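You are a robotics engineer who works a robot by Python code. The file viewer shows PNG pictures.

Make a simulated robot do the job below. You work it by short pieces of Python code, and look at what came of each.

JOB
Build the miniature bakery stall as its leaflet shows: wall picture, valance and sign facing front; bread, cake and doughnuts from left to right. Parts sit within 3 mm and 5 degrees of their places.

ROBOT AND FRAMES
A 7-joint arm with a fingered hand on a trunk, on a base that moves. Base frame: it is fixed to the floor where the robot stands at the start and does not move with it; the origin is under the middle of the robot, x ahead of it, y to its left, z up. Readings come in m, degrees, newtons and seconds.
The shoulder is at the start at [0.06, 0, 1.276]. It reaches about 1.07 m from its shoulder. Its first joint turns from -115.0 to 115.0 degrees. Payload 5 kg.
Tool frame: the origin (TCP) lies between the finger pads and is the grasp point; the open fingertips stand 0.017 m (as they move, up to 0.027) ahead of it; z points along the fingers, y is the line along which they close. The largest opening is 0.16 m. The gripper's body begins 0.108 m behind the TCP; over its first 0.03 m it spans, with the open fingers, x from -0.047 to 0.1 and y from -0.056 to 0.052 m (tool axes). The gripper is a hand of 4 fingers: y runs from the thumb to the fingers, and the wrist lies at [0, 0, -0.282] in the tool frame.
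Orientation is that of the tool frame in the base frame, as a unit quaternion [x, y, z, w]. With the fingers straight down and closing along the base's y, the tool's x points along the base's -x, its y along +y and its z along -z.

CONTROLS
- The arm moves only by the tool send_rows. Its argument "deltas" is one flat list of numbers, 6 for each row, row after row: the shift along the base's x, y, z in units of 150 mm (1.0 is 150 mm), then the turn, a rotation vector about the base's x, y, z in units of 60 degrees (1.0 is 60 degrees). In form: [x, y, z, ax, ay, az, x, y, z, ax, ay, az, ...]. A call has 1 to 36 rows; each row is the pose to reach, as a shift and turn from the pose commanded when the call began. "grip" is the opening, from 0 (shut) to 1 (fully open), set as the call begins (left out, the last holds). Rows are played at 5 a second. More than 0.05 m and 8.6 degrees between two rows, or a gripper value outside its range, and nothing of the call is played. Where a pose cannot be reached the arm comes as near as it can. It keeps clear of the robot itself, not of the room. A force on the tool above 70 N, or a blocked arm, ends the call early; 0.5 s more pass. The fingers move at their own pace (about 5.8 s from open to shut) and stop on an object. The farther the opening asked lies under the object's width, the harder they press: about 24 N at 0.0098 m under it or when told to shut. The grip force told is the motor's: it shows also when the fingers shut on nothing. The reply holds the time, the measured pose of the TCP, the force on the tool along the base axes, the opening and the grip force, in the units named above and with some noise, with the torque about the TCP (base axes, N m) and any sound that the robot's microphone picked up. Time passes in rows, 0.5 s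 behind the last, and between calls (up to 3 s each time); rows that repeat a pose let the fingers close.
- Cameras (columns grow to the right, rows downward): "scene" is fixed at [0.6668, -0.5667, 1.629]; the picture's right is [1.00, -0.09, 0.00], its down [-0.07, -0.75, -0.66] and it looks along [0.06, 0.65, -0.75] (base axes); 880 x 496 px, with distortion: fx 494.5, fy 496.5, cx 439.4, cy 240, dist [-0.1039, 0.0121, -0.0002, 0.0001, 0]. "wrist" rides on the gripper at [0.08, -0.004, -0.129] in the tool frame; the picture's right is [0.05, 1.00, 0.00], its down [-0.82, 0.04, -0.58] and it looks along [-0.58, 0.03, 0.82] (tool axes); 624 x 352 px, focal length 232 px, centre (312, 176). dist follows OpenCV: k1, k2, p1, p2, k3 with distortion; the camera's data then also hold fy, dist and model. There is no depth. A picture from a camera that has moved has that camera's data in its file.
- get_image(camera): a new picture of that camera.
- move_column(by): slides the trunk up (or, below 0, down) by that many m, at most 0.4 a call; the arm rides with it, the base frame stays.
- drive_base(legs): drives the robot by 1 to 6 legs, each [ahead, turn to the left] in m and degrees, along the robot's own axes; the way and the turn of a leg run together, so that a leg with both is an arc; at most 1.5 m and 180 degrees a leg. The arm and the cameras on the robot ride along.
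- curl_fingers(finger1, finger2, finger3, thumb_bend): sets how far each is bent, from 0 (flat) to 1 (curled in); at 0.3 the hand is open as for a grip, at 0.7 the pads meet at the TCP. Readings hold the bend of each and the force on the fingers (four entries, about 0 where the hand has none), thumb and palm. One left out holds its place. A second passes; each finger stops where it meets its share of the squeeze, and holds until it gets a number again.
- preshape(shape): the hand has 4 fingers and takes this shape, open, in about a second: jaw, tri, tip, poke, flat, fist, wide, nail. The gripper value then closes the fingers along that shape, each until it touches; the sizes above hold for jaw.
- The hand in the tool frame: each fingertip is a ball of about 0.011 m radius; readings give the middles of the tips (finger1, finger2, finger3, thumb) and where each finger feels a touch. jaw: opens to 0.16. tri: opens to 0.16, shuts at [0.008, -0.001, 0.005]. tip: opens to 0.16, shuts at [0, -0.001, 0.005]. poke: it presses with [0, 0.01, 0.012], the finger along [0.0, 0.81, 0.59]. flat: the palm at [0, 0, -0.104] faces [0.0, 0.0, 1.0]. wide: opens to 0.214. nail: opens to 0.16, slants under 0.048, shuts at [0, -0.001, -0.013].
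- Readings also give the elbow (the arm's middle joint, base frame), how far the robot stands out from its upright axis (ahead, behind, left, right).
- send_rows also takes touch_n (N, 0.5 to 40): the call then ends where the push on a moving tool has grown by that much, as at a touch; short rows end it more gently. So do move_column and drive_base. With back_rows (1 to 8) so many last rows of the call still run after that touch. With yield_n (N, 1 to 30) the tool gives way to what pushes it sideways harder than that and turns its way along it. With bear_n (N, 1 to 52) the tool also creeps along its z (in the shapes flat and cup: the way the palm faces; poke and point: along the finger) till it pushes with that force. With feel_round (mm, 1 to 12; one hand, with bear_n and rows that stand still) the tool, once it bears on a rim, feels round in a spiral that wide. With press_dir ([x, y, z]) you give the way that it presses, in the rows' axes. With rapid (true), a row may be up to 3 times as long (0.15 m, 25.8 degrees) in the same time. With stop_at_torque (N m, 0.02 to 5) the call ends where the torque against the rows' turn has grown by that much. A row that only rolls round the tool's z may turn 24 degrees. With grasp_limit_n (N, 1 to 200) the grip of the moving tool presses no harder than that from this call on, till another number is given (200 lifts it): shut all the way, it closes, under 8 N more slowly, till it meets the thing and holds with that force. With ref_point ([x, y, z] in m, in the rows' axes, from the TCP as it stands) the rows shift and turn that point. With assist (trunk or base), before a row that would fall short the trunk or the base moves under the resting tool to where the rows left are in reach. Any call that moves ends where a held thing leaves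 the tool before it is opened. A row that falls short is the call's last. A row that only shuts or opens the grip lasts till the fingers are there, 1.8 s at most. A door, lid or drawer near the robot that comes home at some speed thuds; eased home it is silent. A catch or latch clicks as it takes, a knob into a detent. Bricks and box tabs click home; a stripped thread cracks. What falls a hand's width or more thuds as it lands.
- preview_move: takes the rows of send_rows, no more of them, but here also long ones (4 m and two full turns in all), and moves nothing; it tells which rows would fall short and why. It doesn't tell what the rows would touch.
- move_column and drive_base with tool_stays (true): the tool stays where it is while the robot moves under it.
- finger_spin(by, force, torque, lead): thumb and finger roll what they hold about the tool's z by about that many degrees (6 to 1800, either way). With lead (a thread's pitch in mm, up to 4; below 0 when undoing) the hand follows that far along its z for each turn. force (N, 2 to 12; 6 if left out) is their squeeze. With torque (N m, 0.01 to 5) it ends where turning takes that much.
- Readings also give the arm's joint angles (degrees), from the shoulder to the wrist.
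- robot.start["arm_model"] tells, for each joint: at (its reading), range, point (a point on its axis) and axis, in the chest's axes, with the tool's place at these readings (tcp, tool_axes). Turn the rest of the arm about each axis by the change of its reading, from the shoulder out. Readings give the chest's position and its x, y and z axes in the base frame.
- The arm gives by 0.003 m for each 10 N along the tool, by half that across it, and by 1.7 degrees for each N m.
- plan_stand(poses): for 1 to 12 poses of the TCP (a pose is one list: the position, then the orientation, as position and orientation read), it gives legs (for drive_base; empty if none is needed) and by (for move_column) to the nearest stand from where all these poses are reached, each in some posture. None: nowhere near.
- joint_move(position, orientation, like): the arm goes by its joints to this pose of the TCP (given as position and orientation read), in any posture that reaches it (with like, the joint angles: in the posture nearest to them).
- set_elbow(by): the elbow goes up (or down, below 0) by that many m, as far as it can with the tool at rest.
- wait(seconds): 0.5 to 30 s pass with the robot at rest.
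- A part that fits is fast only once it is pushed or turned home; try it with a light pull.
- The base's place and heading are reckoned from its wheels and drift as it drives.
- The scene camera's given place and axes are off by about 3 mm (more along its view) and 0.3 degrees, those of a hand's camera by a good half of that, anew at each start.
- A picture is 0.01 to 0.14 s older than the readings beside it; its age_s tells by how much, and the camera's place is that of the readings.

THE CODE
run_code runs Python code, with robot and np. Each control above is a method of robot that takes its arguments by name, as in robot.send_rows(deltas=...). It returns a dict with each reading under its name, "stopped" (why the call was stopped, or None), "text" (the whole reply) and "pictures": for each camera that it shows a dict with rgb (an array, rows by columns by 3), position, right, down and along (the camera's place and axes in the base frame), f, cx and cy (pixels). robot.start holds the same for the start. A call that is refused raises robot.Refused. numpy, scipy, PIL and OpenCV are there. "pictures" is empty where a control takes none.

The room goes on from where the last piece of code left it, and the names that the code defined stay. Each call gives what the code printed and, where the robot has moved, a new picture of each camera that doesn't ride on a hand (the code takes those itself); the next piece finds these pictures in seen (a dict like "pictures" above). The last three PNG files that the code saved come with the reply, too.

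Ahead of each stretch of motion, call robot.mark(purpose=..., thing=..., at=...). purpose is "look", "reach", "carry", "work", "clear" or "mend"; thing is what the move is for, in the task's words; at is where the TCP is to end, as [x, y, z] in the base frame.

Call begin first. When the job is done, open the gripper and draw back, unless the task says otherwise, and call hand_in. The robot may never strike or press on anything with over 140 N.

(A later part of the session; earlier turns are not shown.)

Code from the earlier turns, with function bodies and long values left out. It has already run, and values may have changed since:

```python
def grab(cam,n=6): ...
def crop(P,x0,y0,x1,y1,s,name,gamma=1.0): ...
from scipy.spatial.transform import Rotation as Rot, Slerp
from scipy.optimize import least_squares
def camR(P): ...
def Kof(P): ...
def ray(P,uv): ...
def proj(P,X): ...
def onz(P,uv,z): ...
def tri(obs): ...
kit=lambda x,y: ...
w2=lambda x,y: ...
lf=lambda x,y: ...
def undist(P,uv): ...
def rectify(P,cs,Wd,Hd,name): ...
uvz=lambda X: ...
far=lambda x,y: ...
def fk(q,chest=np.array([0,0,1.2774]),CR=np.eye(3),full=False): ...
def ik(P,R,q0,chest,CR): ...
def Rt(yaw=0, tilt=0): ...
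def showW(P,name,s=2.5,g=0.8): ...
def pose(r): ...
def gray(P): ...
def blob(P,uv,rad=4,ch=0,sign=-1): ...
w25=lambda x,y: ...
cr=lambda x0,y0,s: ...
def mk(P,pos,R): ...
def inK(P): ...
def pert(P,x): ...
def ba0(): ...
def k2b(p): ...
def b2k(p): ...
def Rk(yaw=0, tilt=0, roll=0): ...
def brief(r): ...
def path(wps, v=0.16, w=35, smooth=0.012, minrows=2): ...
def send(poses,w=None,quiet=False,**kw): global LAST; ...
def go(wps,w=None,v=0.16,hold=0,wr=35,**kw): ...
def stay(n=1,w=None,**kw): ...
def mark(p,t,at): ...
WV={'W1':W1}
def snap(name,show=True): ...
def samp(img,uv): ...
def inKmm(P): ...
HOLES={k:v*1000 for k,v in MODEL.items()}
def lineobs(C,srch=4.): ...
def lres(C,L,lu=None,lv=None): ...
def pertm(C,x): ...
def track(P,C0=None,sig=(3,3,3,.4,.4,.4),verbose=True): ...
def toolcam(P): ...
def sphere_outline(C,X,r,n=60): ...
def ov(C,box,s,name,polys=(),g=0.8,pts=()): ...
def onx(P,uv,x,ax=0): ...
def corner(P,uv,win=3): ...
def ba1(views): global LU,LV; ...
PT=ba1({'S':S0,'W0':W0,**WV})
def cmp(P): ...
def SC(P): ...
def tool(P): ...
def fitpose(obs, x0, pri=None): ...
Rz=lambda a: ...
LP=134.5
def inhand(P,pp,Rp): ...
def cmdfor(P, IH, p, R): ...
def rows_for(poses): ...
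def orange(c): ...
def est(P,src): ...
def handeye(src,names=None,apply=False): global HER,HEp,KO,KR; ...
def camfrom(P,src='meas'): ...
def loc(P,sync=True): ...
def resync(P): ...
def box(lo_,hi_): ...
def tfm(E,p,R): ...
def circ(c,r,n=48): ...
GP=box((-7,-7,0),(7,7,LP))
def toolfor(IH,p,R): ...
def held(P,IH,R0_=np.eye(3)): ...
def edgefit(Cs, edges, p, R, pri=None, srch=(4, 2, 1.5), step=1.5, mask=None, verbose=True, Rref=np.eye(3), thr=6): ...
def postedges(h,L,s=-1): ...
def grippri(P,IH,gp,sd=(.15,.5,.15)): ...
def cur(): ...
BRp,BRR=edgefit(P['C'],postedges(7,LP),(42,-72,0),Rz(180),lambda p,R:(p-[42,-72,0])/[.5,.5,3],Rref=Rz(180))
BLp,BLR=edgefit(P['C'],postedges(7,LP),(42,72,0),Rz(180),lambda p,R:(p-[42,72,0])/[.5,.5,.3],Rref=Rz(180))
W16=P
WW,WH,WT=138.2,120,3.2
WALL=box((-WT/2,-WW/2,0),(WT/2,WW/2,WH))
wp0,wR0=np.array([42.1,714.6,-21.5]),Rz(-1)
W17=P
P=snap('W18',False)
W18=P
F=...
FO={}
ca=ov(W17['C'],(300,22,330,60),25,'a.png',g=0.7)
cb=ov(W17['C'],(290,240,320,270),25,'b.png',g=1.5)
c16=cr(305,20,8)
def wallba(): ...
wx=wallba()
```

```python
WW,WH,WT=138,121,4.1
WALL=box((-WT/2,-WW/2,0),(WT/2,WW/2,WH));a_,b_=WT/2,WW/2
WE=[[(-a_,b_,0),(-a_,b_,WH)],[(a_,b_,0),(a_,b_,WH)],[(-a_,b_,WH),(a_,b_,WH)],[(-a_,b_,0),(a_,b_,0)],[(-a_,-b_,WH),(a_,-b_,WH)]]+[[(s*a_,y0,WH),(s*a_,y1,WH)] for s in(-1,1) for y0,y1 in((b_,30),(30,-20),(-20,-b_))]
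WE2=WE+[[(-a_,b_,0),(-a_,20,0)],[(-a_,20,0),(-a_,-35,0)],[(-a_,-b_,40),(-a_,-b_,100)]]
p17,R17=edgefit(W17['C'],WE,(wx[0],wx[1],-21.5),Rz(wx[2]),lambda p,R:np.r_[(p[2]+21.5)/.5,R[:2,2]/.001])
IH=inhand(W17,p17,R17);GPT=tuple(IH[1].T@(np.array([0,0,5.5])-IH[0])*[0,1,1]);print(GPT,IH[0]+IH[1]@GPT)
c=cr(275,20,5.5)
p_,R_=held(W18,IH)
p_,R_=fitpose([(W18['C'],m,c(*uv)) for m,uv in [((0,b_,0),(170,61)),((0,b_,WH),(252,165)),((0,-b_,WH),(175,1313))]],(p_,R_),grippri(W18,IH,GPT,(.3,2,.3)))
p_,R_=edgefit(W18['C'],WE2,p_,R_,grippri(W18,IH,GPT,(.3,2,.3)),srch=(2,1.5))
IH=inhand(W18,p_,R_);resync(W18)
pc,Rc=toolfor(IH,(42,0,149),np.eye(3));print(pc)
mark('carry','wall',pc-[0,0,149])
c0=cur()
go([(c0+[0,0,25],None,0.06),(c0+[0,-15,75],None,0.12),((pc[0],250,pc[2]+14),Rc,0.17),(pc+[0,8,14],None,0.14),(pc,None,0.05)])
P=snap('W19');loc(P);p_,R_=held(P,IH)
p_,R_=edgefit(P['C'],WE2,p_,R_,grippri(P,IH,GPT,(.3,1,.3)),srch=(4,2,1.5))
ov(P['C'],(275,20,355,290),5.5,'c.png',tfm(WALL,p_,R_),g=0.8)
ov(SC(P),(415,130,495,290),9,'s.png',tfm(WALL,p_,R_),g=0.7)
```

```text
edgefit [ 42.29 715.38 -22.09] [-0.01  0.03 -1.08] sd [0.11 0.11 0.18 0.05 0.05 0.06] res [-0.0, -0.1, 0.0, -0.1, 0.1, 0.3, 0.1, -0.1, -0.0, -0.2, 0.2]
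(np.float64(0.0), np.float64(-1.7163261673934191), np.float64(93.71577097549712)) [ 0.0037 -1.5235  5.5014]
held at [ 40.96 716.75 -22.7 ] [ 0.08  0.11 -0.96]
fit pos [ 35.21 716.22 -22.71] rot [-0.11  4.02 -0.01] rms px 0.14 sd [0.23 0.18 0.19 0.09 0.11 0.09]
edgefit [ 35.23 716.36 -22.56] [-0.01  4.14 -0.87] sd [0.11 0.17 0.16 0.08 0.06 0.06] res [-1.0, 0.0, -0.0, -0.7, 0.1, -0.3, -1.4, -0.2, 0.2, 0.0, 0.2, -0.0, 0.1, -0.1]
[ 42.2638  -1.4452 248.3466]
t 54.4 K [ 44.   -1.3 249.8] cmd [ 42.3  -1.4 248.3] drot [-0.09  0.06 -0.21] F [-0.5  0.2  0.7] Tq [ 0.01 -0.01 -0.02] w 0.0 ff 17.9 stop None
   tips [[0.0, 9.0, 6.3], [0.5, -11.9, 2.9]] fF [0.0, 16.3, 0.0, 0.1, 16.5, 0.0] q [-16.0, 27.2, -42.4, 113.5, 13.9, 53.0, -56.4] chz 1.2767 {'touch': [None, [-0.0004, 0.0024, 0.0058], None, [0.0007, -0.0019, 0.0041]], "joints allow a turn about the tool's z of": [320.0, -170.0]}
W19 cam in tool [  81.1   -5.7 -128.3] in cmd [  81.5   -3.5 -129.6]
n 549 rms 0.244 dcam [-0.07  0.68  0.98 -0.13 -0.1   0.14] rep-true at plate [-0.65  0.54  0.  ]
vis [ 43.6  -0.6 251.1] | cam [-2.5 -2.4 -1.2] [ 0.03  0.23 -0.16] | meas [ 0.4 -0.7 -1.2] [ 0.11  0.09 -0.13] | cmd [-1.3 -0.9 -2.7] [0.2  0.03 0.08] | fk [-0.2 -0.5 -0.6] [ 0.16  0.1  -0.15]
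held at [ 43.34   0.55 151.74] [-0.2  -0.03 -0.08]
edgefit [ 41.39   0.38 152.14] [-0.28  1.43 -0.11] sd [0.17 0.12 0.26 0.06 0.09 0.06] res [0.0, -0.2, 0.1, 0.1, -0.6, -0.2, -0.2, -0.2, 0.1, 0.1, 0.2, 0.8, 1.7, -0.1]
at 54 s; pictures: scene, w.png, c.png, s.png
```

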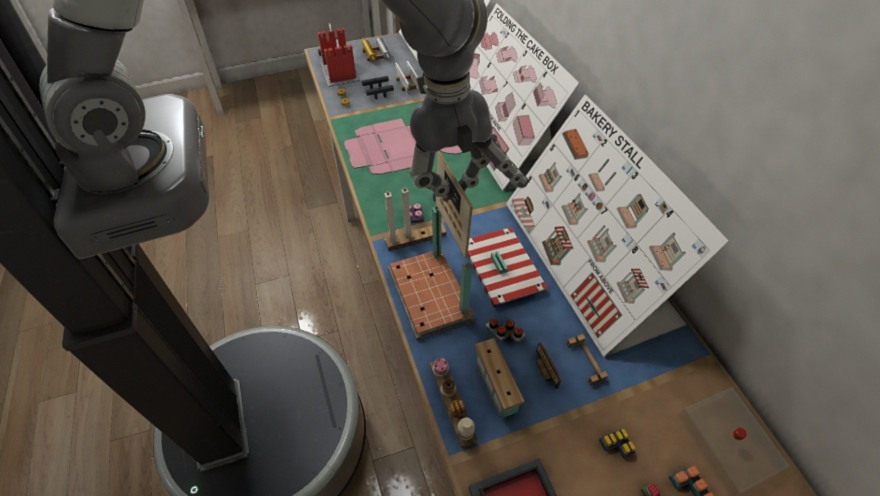

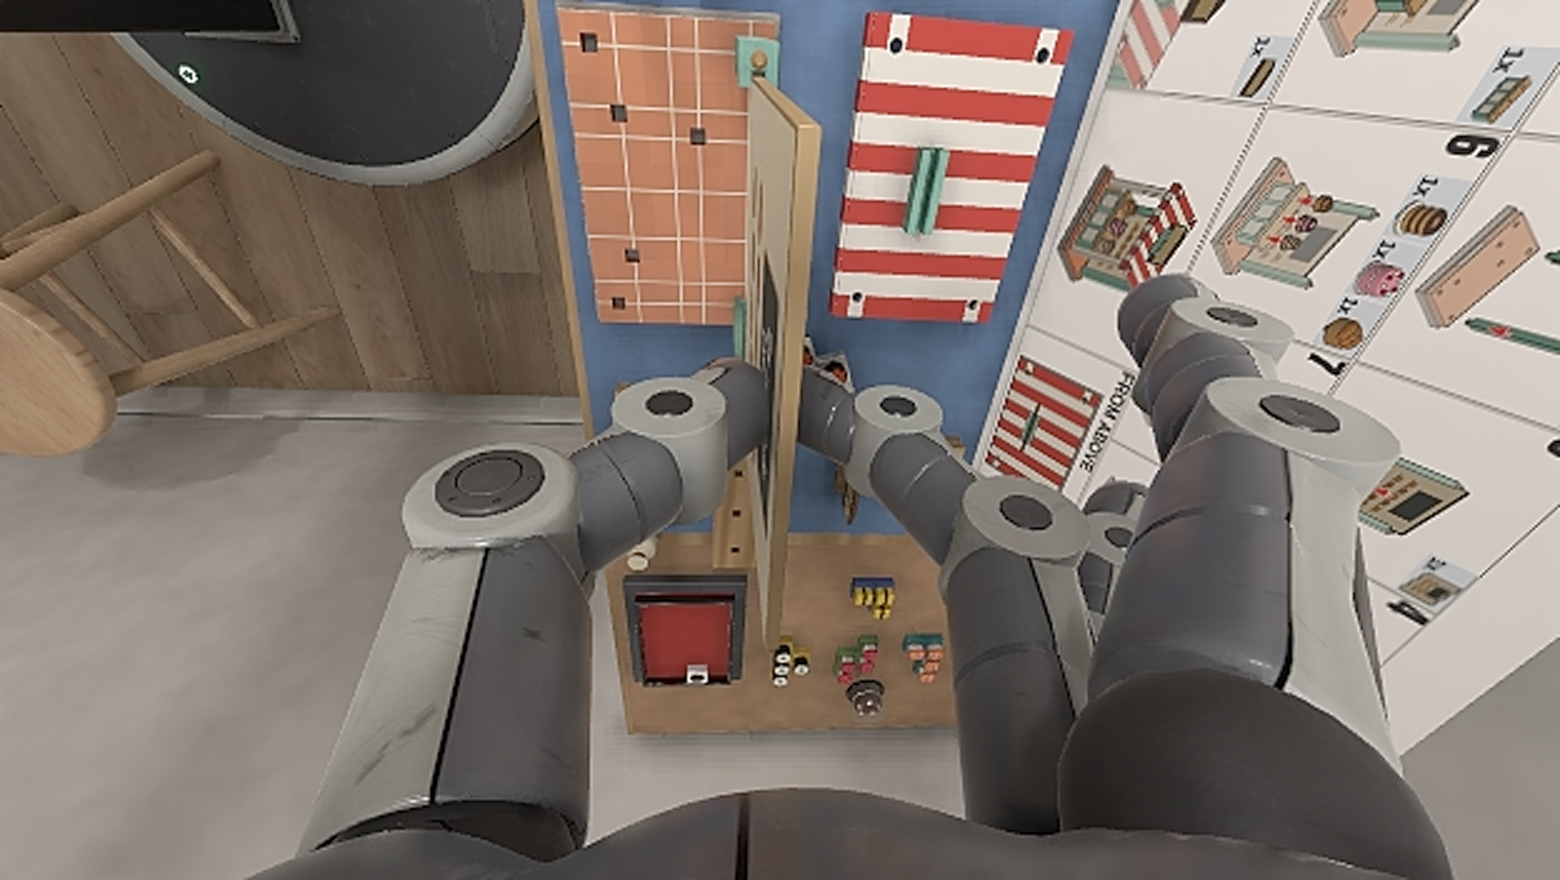

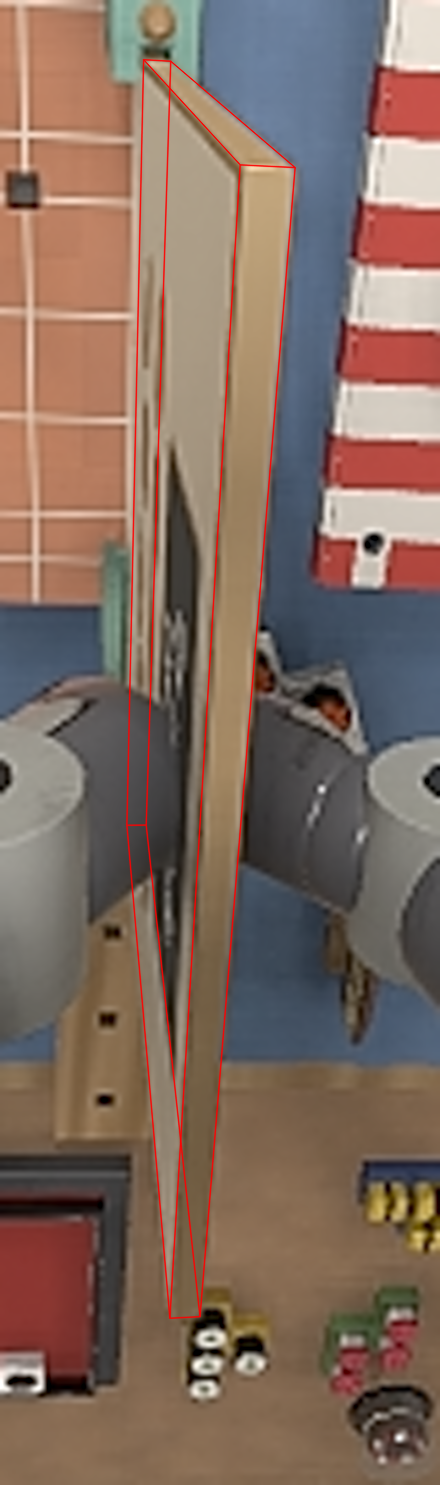

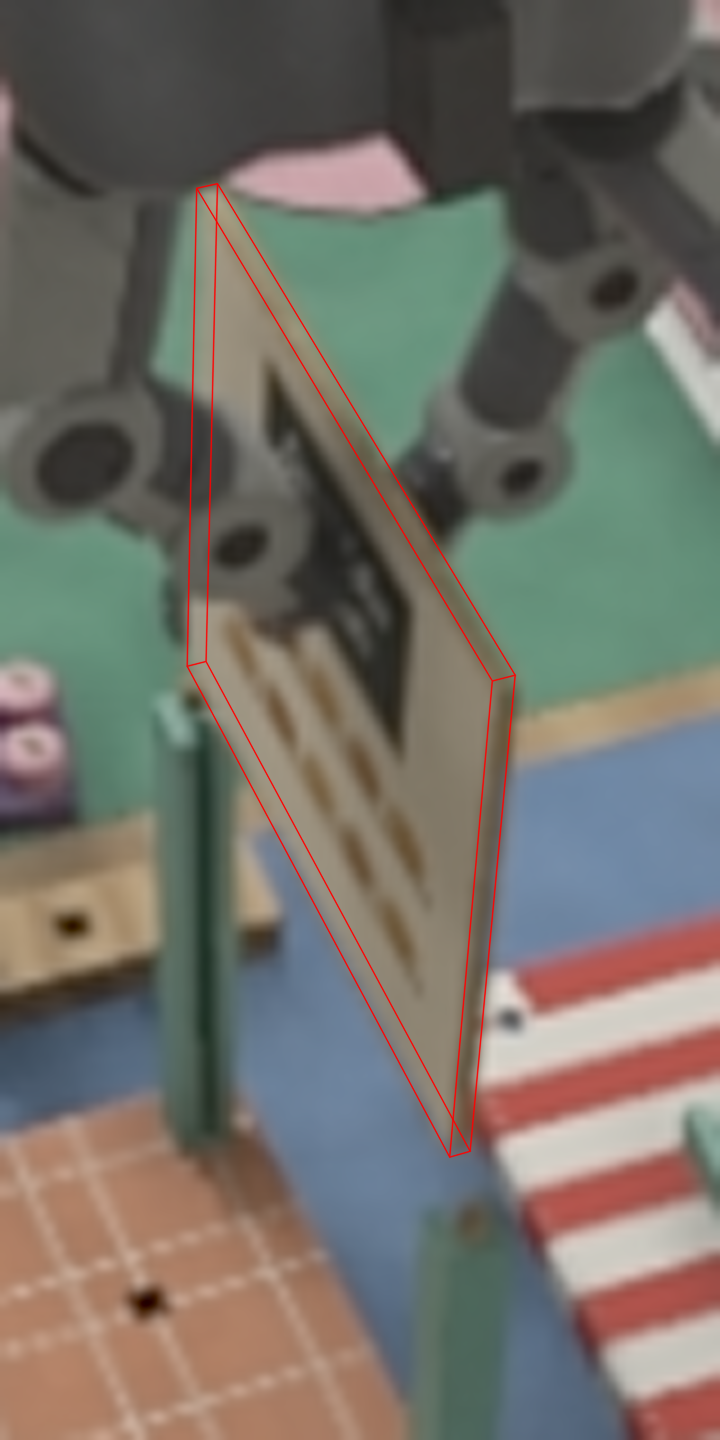

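```python
W19=P
GR=[np.array([(-2.35,-7,LP),(-2.35,-2.35,LP),(2.35,-2.35,LP),(2.35,-7,LP)]),circ((0,1.7,LP),2.8)]
BLp,BLR=np.array([41.8,72.0,0]),Rz(-.2);BRp,BRR=np.array([41.5,-72.1,0]),Rz(180.3)
c=ov(P['C'],(288,8,334,62),24,'a.png',g=0.9)
ov(P['C'],(288,8,334,62),24,'b.png',tfm(WALL,p_,R_)+[(e,1) for e in tfm(GP+GR,BLp,BLR)],g=0.9)
ov(P['C'],(285,100,335,160),22,'c.png',tfm(WALL,p_,R_)+[(e,1) for e in tfm(GP+GR,BRp,BRR)],g=0.9)
for k in('rFL','rFR','rBL','rBR','c1','c2','c3','FL','FR','sack'):print(k,(blob(P,proj(P['C'],PT[k]),4.5)-proj(P['C'],PT[k])).round(2))
```

```text
rFL [ 0.16 -0.41]
rFR [ 0.27 -0.07]
rBL [ 0.49 -0.32]
rBR [ 0.29 -0.08]
c1 [-0.01  0.3 ]
c2 [-0.02  0.06]
c3 [0.08 0.1 ]
FL [-0.01 -0.2 ]
FR [0.02 0.13]
sack [-0.13 -0.04]
at 54 s; pictures: a.png, b.png, c.png
```

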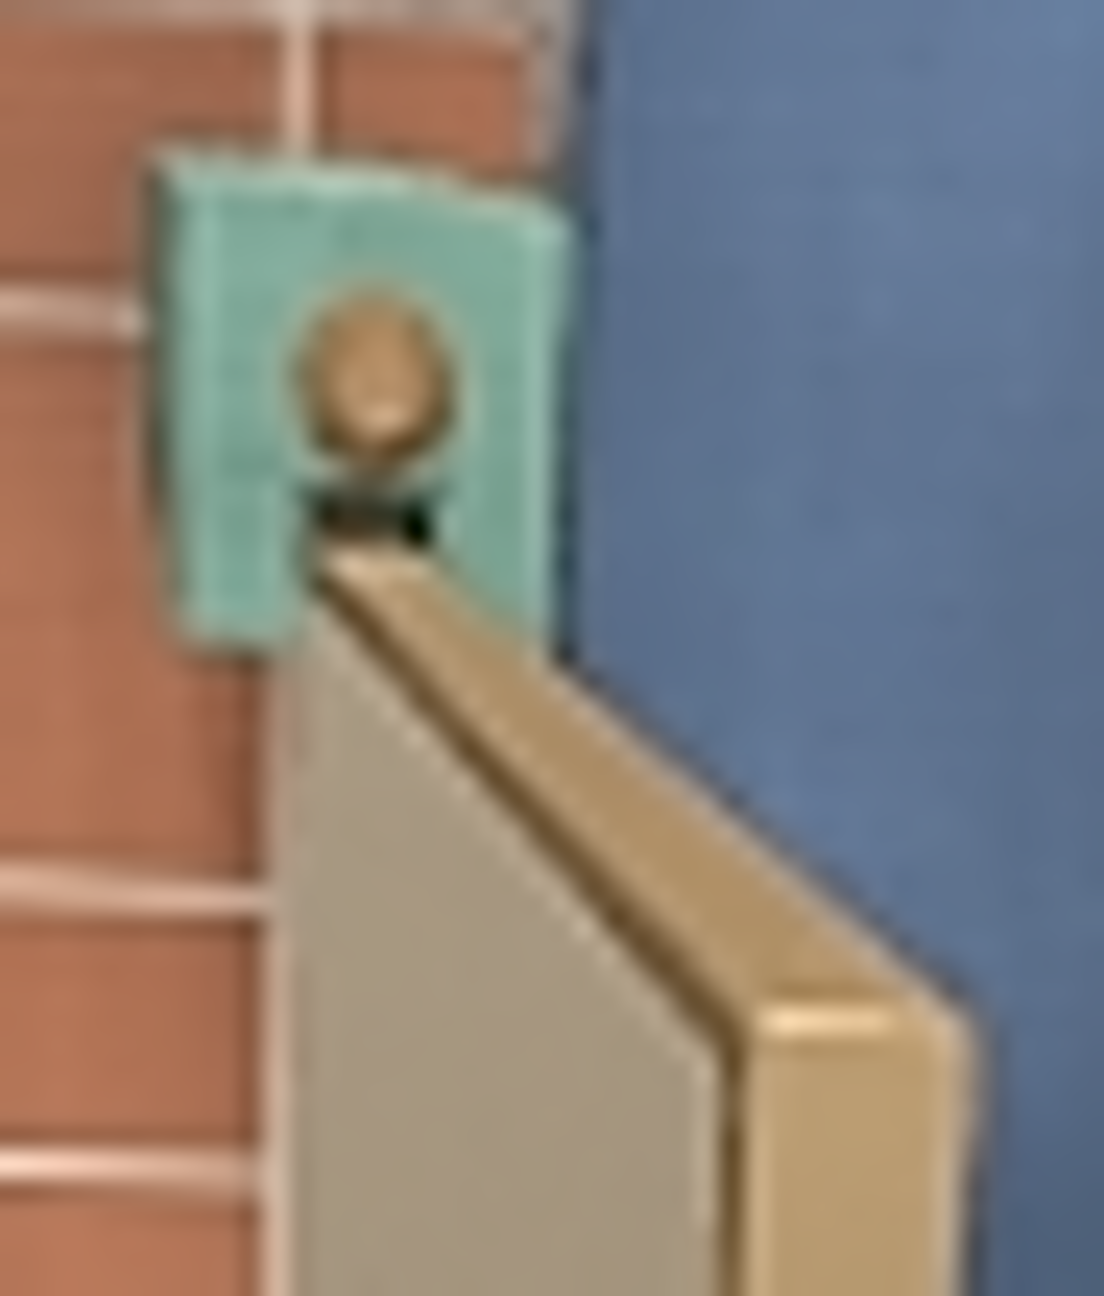

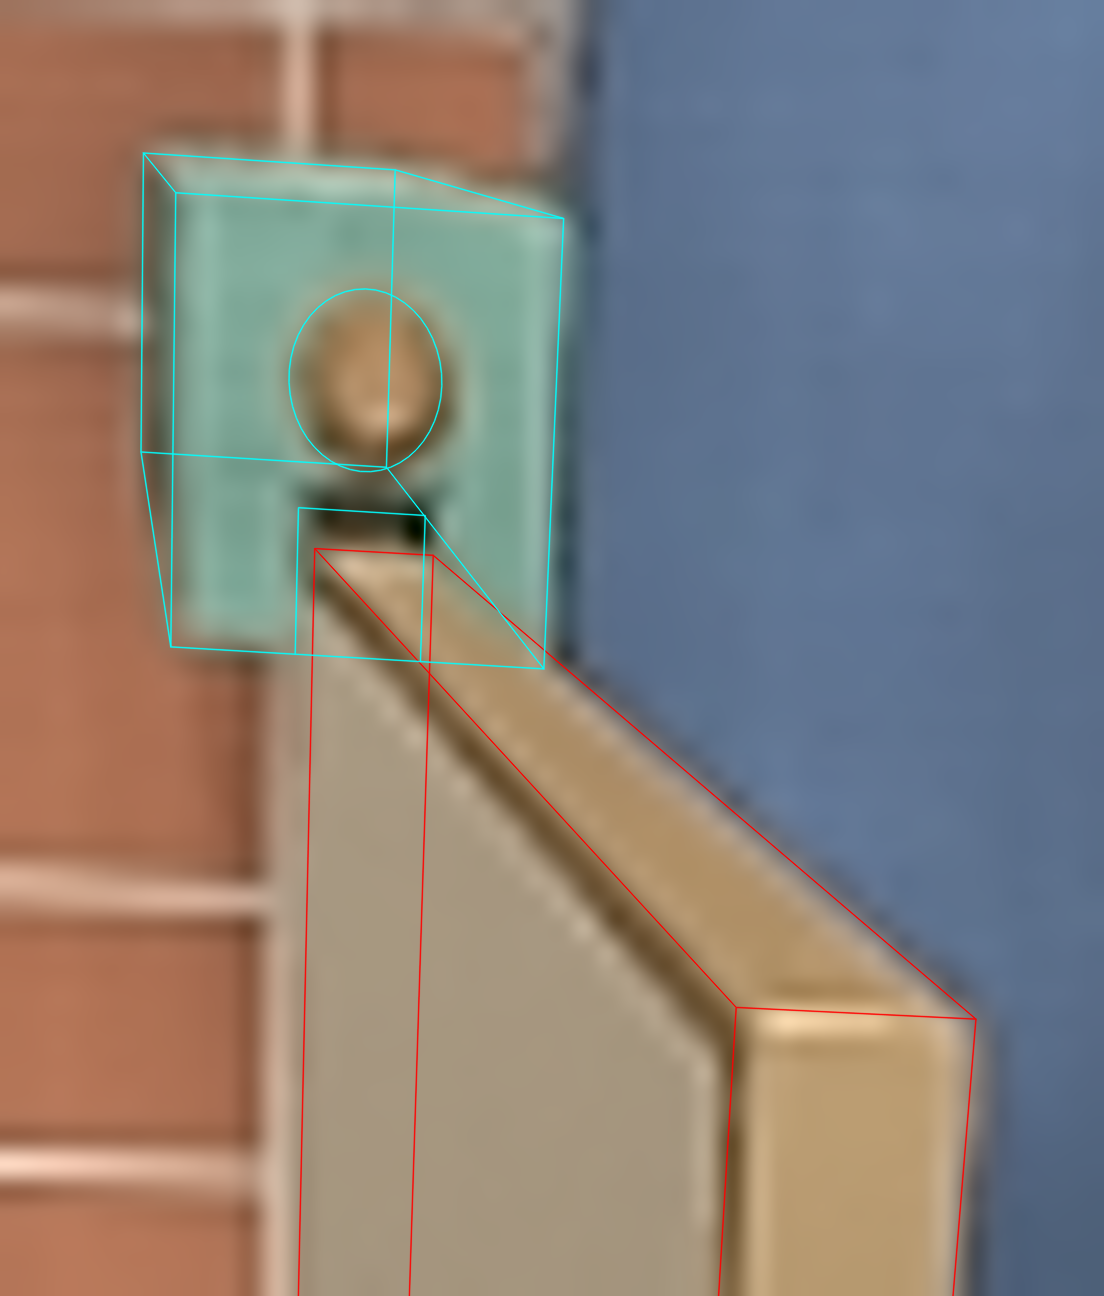

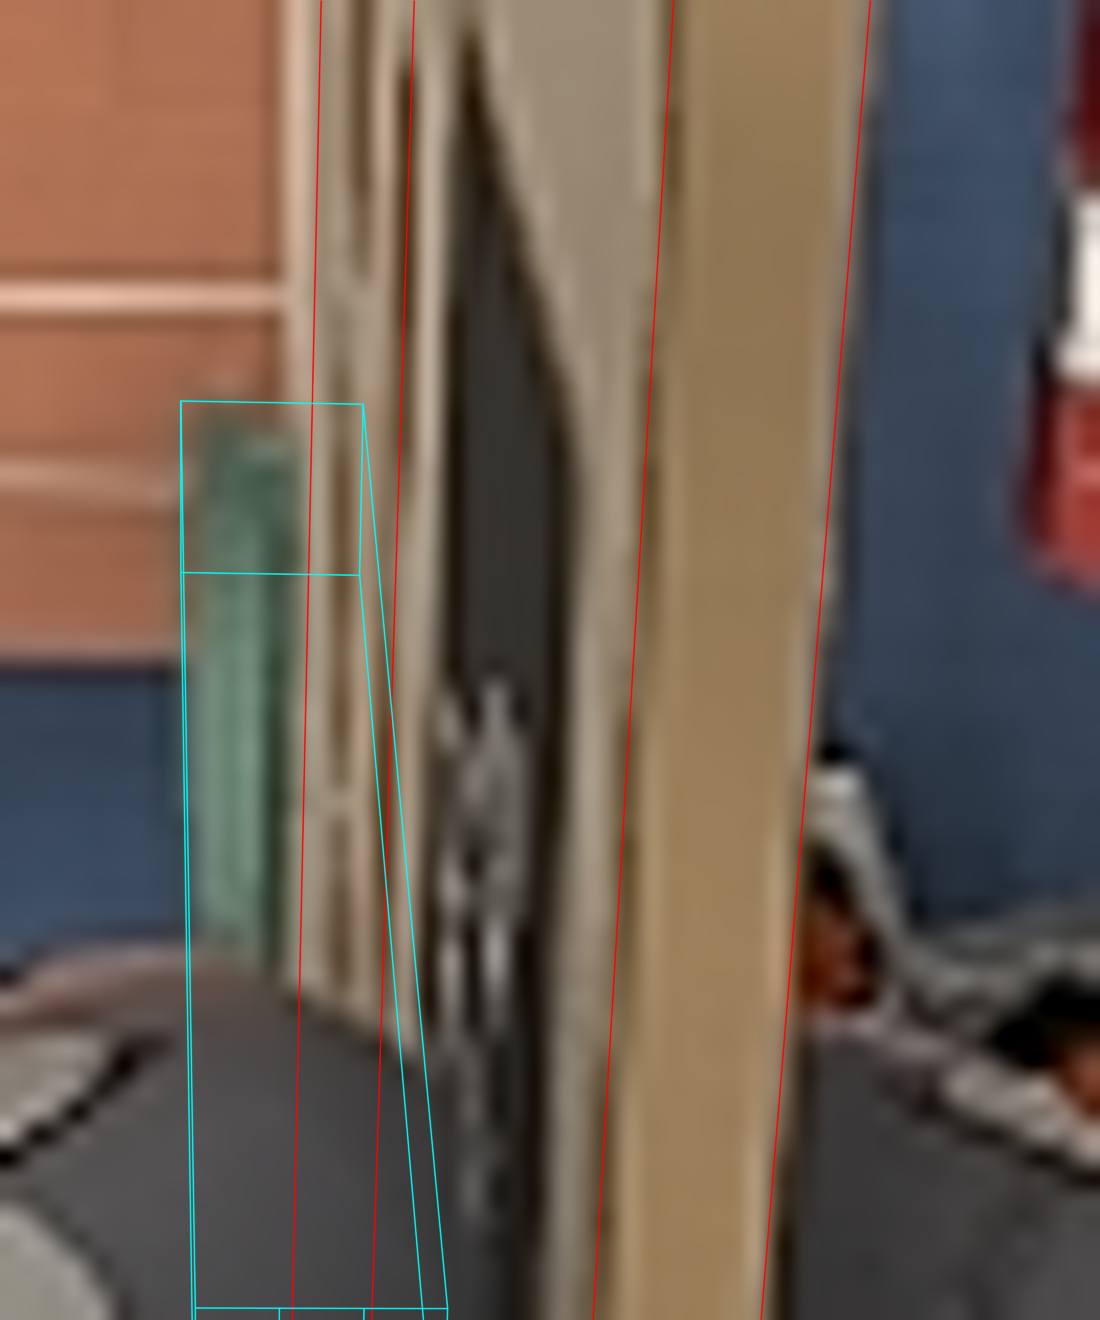

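```python
WT=4.0;a_=2.0;WALL=box((-WT/2,-WW/2,0),(WT/2,WW/2,WH));d_=-2.75
WE3=[[(a_,b_,0),(a_,b_,50)],[(a_,b_,50),(a_,b_,WH)],[(-a_,b_,WH),(a_,b_,WH)],[(-a_,b_,0),(a_,b_,0)],[(-a_,-b_,WH),(a_,-b_,WH)]]+[[(a_,y0,WH),(a_,y1,WH)] for y0,y1 in((b_,30),(30,-20),(-20,-b_))]+[[(d_,62,1),(d_,20,1)],[(d_,20,1),(d_,-35,1)]]
p_,R_=edgefit(P['C'],WE3,p_,R_,grippri(P,IH,GPT,(.3,1,.3)),srch=(2,1.5))
IH=inhand(P,p_,R_)
go([toolfor(IH,(41.9,0,143),Rz(-.1))+(0.02,),toolfor(IH,(41.9,0,138.5),Rz(-.1))+(0.015,)])
def wallshow(P):
    global p_,R_
    p_,R_=held(P,IH)
    p_,R_=edgefit(P['C'],WE3,p_,R_,grippri(P,IH,GPT,(.2,1,.2)),srch=(2,1.5))
    ov(P['C'],(288,8,334,62),24,'a.png',g=0.9)
    ov(P['C'],(288,8,334,62),24,'b.png',tfm(WALL,p_,R_)+[(e,1) for e in tfm(GP+GR,BLp,BLR)],g=0.9)
    ov(SC(P),(420,185,485,290),13,'s.png',g=0.7)
P=snap('W20',False);loc(P);wallshow(P)
```

```text
edgefit [ 40.78   0.45 152.15] [-0.26  1.78 -0.05] sd [0.14 0.11 0.26 0.06 0.07 0.08] res [0.1, -0.0, 0.1, -0.0, -0.6, 0.1, -0.1, 0.0, -0.1, 0.1]
t 55.8 K [ 40.4  -1.  235.1] cmd [ 41.6  -1.4 237.5] drot [0.13 0.36 0.02] F [-0.3  1.2 -0.8] Tq [-0.02 -0.    0.01] w 0.0 ff 17.7 stop None
   tips [[0.0, 9.0, 6.3], [0.5, -11.9, 2.9]] fF [0.1, 16.4, 0.1, 0.1, 16.4, 0.1] q [-15.4, 27.5, -42.0, 116.0, 18.8, 49.0, -59.1] chz 1.2763 {'touch': [None, [-0.0001, 0.002, 0.0052], None, [0.0003, -0.0021, 0.0038]], "joints allow a turn about the tool's z of": [320.0, -170.0]}
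W20 cam in tool [  80.8   -5.8 -128.4] in cmd [  80.9   -6.5 -126.3]
n 608 rms 0.2 dcam [-3.37 -0.83  1.53  0.01 -0.76 -0.02] rep-true at plate [-1.39  1.    0.  ]
vis [ 38.   -1.2 236.6] | cam [-0.6 -1.7 -1.7] [-0.11  0.88 -0.12] | meas [ 2.4  0.1 -1.6] [-0.11  0.85  0.04] | cmd [ 3.6 -0.3  0.9] [-0.25  0.49  0.01] | fk [ 1.9  1.1 -1.4] [0.08 0.68 0.01]
held at [ 39.13   0.69 137.64] [ 0.25 -0.49 -0.11]
edgefit [ 39.55   0.47 137.59] [ 0.14 -0.68 -0.13] sd [0.18 0.13 0.17 0.07 0.09 0.08] res [-0.1, -0.2, 0.1, 0.2, 0.2, 0.1, -0.0, -0.0, 0.4, -0.8]
at 56 s; pictures: scene, a.png, b.png, s.png
```

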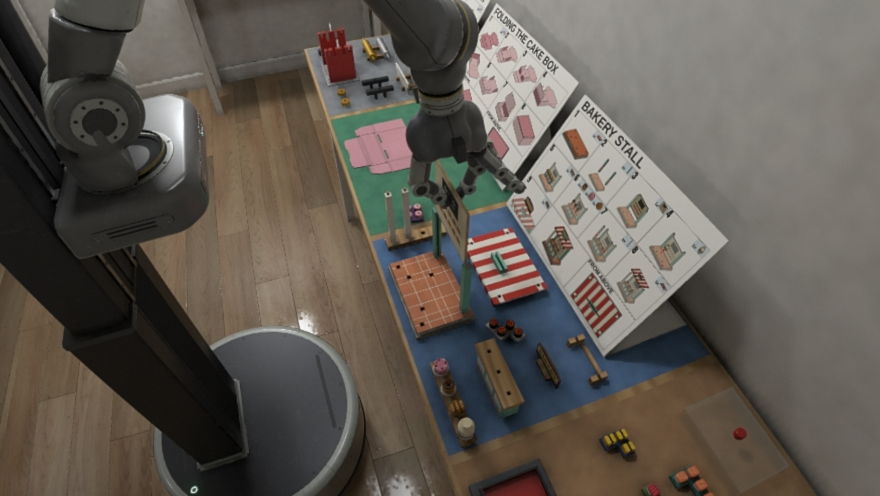

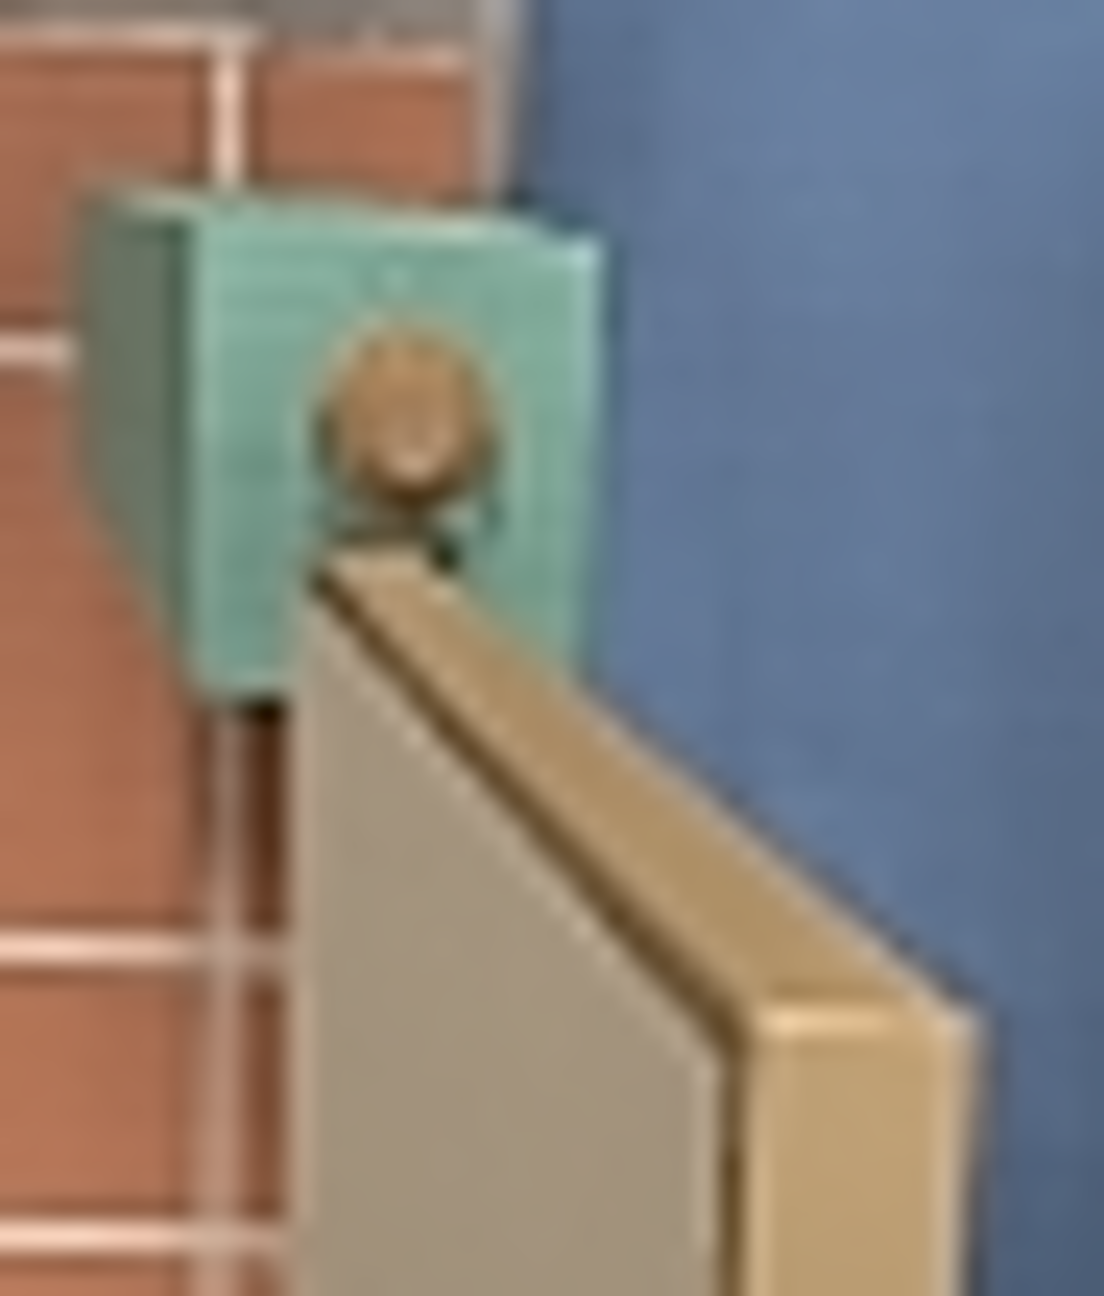

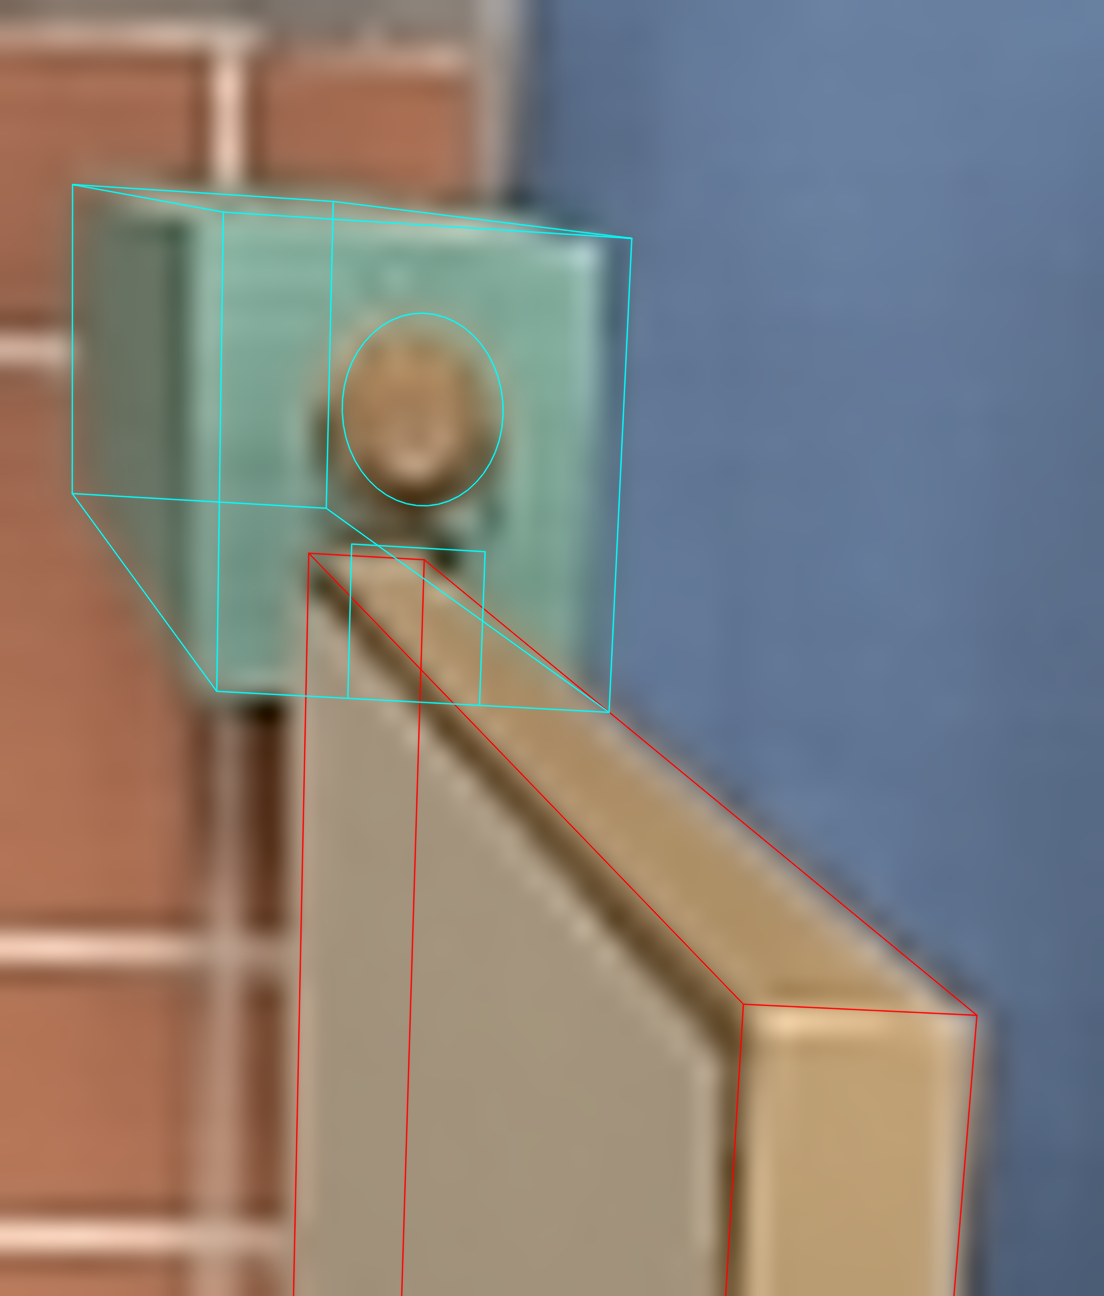

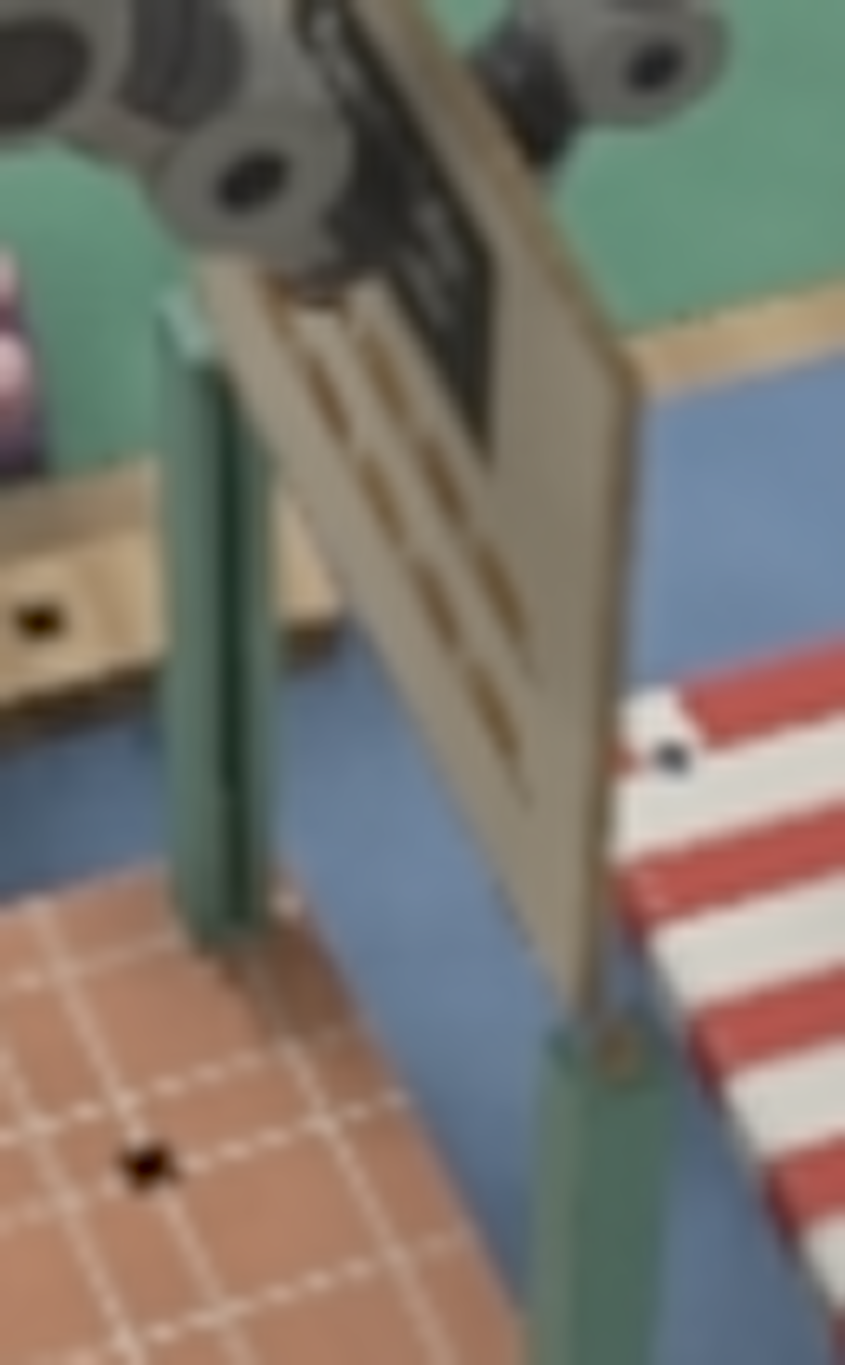

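```python
LM={**HOLES,**{k:PT[k] for k in('rFL','rFR','rBL','rBR','c1','c2','c3')}}
def loc(P,sync=True,lms=(),segs=(),verbose=True):
    a,b=camfrom(P,'meas'),camfrom(P,'fk')
    C0=mk(P,(a['position']+b['position'])/2,(camR(a)+camR(b))/2)
    C=track(P,C0,sig=(.8,.8,.6,.12,.12,.12),verbose=False);L=P['L']
    idx=(L[:,1]+4*L[:,0]).astype(int);cnt=np.bincount(idx,minlength=11);wl=1/np.sqrt(np.maximum(1,cnt[idx]/6))
    B=[]
    for k in lms:
        X=LM[k];uv=proj(C,X);d=(X-C['position'])@C['along'];rad=6.5*232/d
        if uv.min()<rad or uv[0]>624-rad or uv[1]>352-rad: continue
        try: q=blob(P,uv,rad)
        except Exception: continue
        if np.linalg.norm(q-uv)<2.0:B.append((k,X,q))
    sl=.12*np.linalg.norm(C['position'])/300
    def f(x):
        c=pertm(C0,x);e=lres(c,L)/sl
        return np.concatenate([wl*e/(1+e*e/9)**.25,x/np.array([.8,.8,.6,.1,.1,.1])]+[(proj(c,X)-q)/.2 for k,X,q in B])
    s=least_squares(f,np.zeros(6));P['C']=pertm(C0,s.x)
    if verbose: print('nL',len(L),'d',s.x.round(2),{k:(proj(P['C'],X)-q).round(1).tolist() for k,X,q in B});cmp(P)
    if sync: resync(P)
ALL=['FL','FR','cL','cR','sack','rFL','rFR','rBL','rBR','c1','c2','c3']
TOPE=[[(7,-7,LP),(7,7,LP)],[(-7,-7,LP),(-7,7,LP)],[(-7,-7,LP),(-3,-7,LP)]]
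def posttop(P,p,R): return edgefit(P['C'],TOPE,p,R,lambda p_,R_:np.r_[p_[2]/.05,Rot.from_matrix(R_@R.T).as_rotvec()/.0002],srch=(2,1.5))
for Q in(W19,P):
    loc(Q,Q is P,ALL);posttop(Q,BLp,BLR);wallshow(Q)
W20=P
go([(cur()+[1.0,0,-1.3],None,0.01)])
P=snap('W21',False);loc(P,False,ALL);posttop(P,BLp,BLR);wallshow(P)
```

```text
nL 549 d [ 0.18  0.61  0.37 -0.11  0.01  0.1 ] {'FL': [-0.0, 0.1], 'FR': [0.0, -0.1], 'cL': [-0.0, -0.1], 'cR': [0.1, -0.1], 'sack': [0.2, 0.0], 'rFL': [-0.0, 0.3], 'rFR': [-0.1, 0.1], 'rBL': [-0.2, 0.2], 'rBR': [-0.0, 0.1], 'c1': [0.1, -0.2], 'c2': [0.1, 0.1], 'c3': [0.0, 0.0]}
vis [ 43.9  -0.8 250.7] | cam [-2.9 -2.2 -0.8] [ 0.    0.12 -0.12] | meas [ 0.  -0.5 -0.8] [ 0.08 -0.02 -0.09] | cmd [-1.7 -0.7 -2.3] [ 0.17 -0.08  0.12] | fk [-0.6 -0.3 -0.2] [ 0.13 -0.01 -0.11]
edgefit [42.08 72.02 -0.  ] [-0.   0.  -0.2] sd [0.12 0.17 0.05 0.01 0.01 0.01] res [0.1, -0.0, -0.0]
held at [ 40.99   0.27 151.74] [-0.24  1.89 -0.09]
edgefit [ 40.98   0.3  151.9 ] [-0.23  1.89 -0.08] sd [0.14 0.11 0.18 0.06 0.07 0.08] res [0.1, -0.0, 0.1, 0.0, -0.6, 0.1, -0.1, 0.0, -0.1, 0.1]
nL 608 d [ 0.43 -0.44  0.58 -0.03 -0.11 -0.08] {'FL': [-0.1, -0.1], 'FR': [0.0, -0.1], 'cL': [-0.0, 0.2], 'cR': [0.0, 0.0], 'sack': [-0.0, -0.0], 'rFL': [-0.1, 0.1], 'rFR': [-0.1, 0.1], 'rBL': [-0.1, -0.0], 'rBR': [-0.2, 0.2], 'c1': [0.1, -0.2], 'c2': [0.1, 0.0], 'c3': [0.1, -0.0]}
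vis [ 40.7  -1.1 235.8] | cam [-3.3 -1.8 -0.9] [-0.07  0.22 -0.06] | meas [-0.3  0.1 -0.7] [-0.07  0.19  0.09] | cmd [ 0.9 -0.4  1.7] [-0.2  -0.17  0.07] | fk [-0.8  1.  -0.6] [0.13 0.02 0.06]
edgefit [42.35 72.   -0.  ] [ 0.   0.  -0.2] sd [0.1  0.13 0.05 0.01 0.01 0.01] res [0.1, -0.1, -0.0]
held at [ 40.69   0.7  136.81] [ 0.2   0.17 -0.17]
edgefit [ 41.11   0.48 136.75] [ 0.09 -0.02 -0.19] sd [0.18 0.13 0.17 0.07 0.09 0.08] res [-0.1, -0.2, 0.1, 0.2, 0.2, 0.1, -0.0, -0.0, 0.4, -0.8]
t 56.7 K [ 43.4  -2.9 235.4] cmd [ 41.7  -1.1 234.5] drot [-0.07  0.19  0.09] F [-0.   0.3 -0.4] Tq [0.01 0.02 0.01] w 0.0 ff 17.7 stop None
   tips [[0.0, 9.0, 6.3], [-0.8, -11.7, 3.8]] fF [0.1, 16.6, 0.1, 0.1, 16.6, 0.1] q [-15.0, 27.8, -41.9, 115.6, 18.8, 49.2, -59.3] chz 1.2764 {'touch': [None, [0.0, 0.0021, 0.0044], None, [0.0003, -0.0017, 0.0052]], "joints allow a turn about the tool's z of": [320.0, -170.0]}
W21 cam in tool [  79.4   -7.4 -128.4] in cmd [  77.7   -5.2 -129.2]
nL 618 d [ 0.1  -0.07  0.11 -0.02 -0.1  -0.03] {'FL': [-0.0, -0.1], 'FR': [0.1, -0.0], 'cL': [-0.0, -0.1], 'cR': [0.0, 0.0], 'sack': [-0.1, 0.1], 'rFL': [-0.1, 0.1], 'rFR': [0.1, 0.4], 'rBL': [-0.1, -0.1], 'rBR': [-0.0, 0.1], 'c1': [0.2, 0.1], 'c2': [0.2, 0.1], 'c3': [0.1, 0.2]}
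vis [ 42.5  -3.1 235.4] | cam [-3.7 -3.  -0.2] [-0.06  0.24 -0.04] | meas [0.9 0.2 0.1] [-0.06  0.17  0.08] | cmd [-0.9  2.  -0.9] [ 0.01 -0.02 -0.01] | fk [-1.5  0.  -0.4] [ 0.1   0.04 -0.03]
edgefit [42.45 72.08 -0.  ] [-0.   0.  -0.2] sd [0.1  0.13 0.05 0.01 0.01 0.01] res [0.1, -0.1, 0.0]
held at [ 42.5   -1.32 136.43] [ 0.19  0.19 -0.16]
edgefit [ 43.83  -1.47 136.54] [ 0.11 -0.55 -0.14] sd [0.16 0.14 0.17 0.07 0.08 0.08] res [-0.2, -0.1, 0.1, 0.2, -0.3, 0.1, 0.0, -0.0, 0.3, 0.1]
at 57 s; pictures: scene, a.png, b.png, s.png
```

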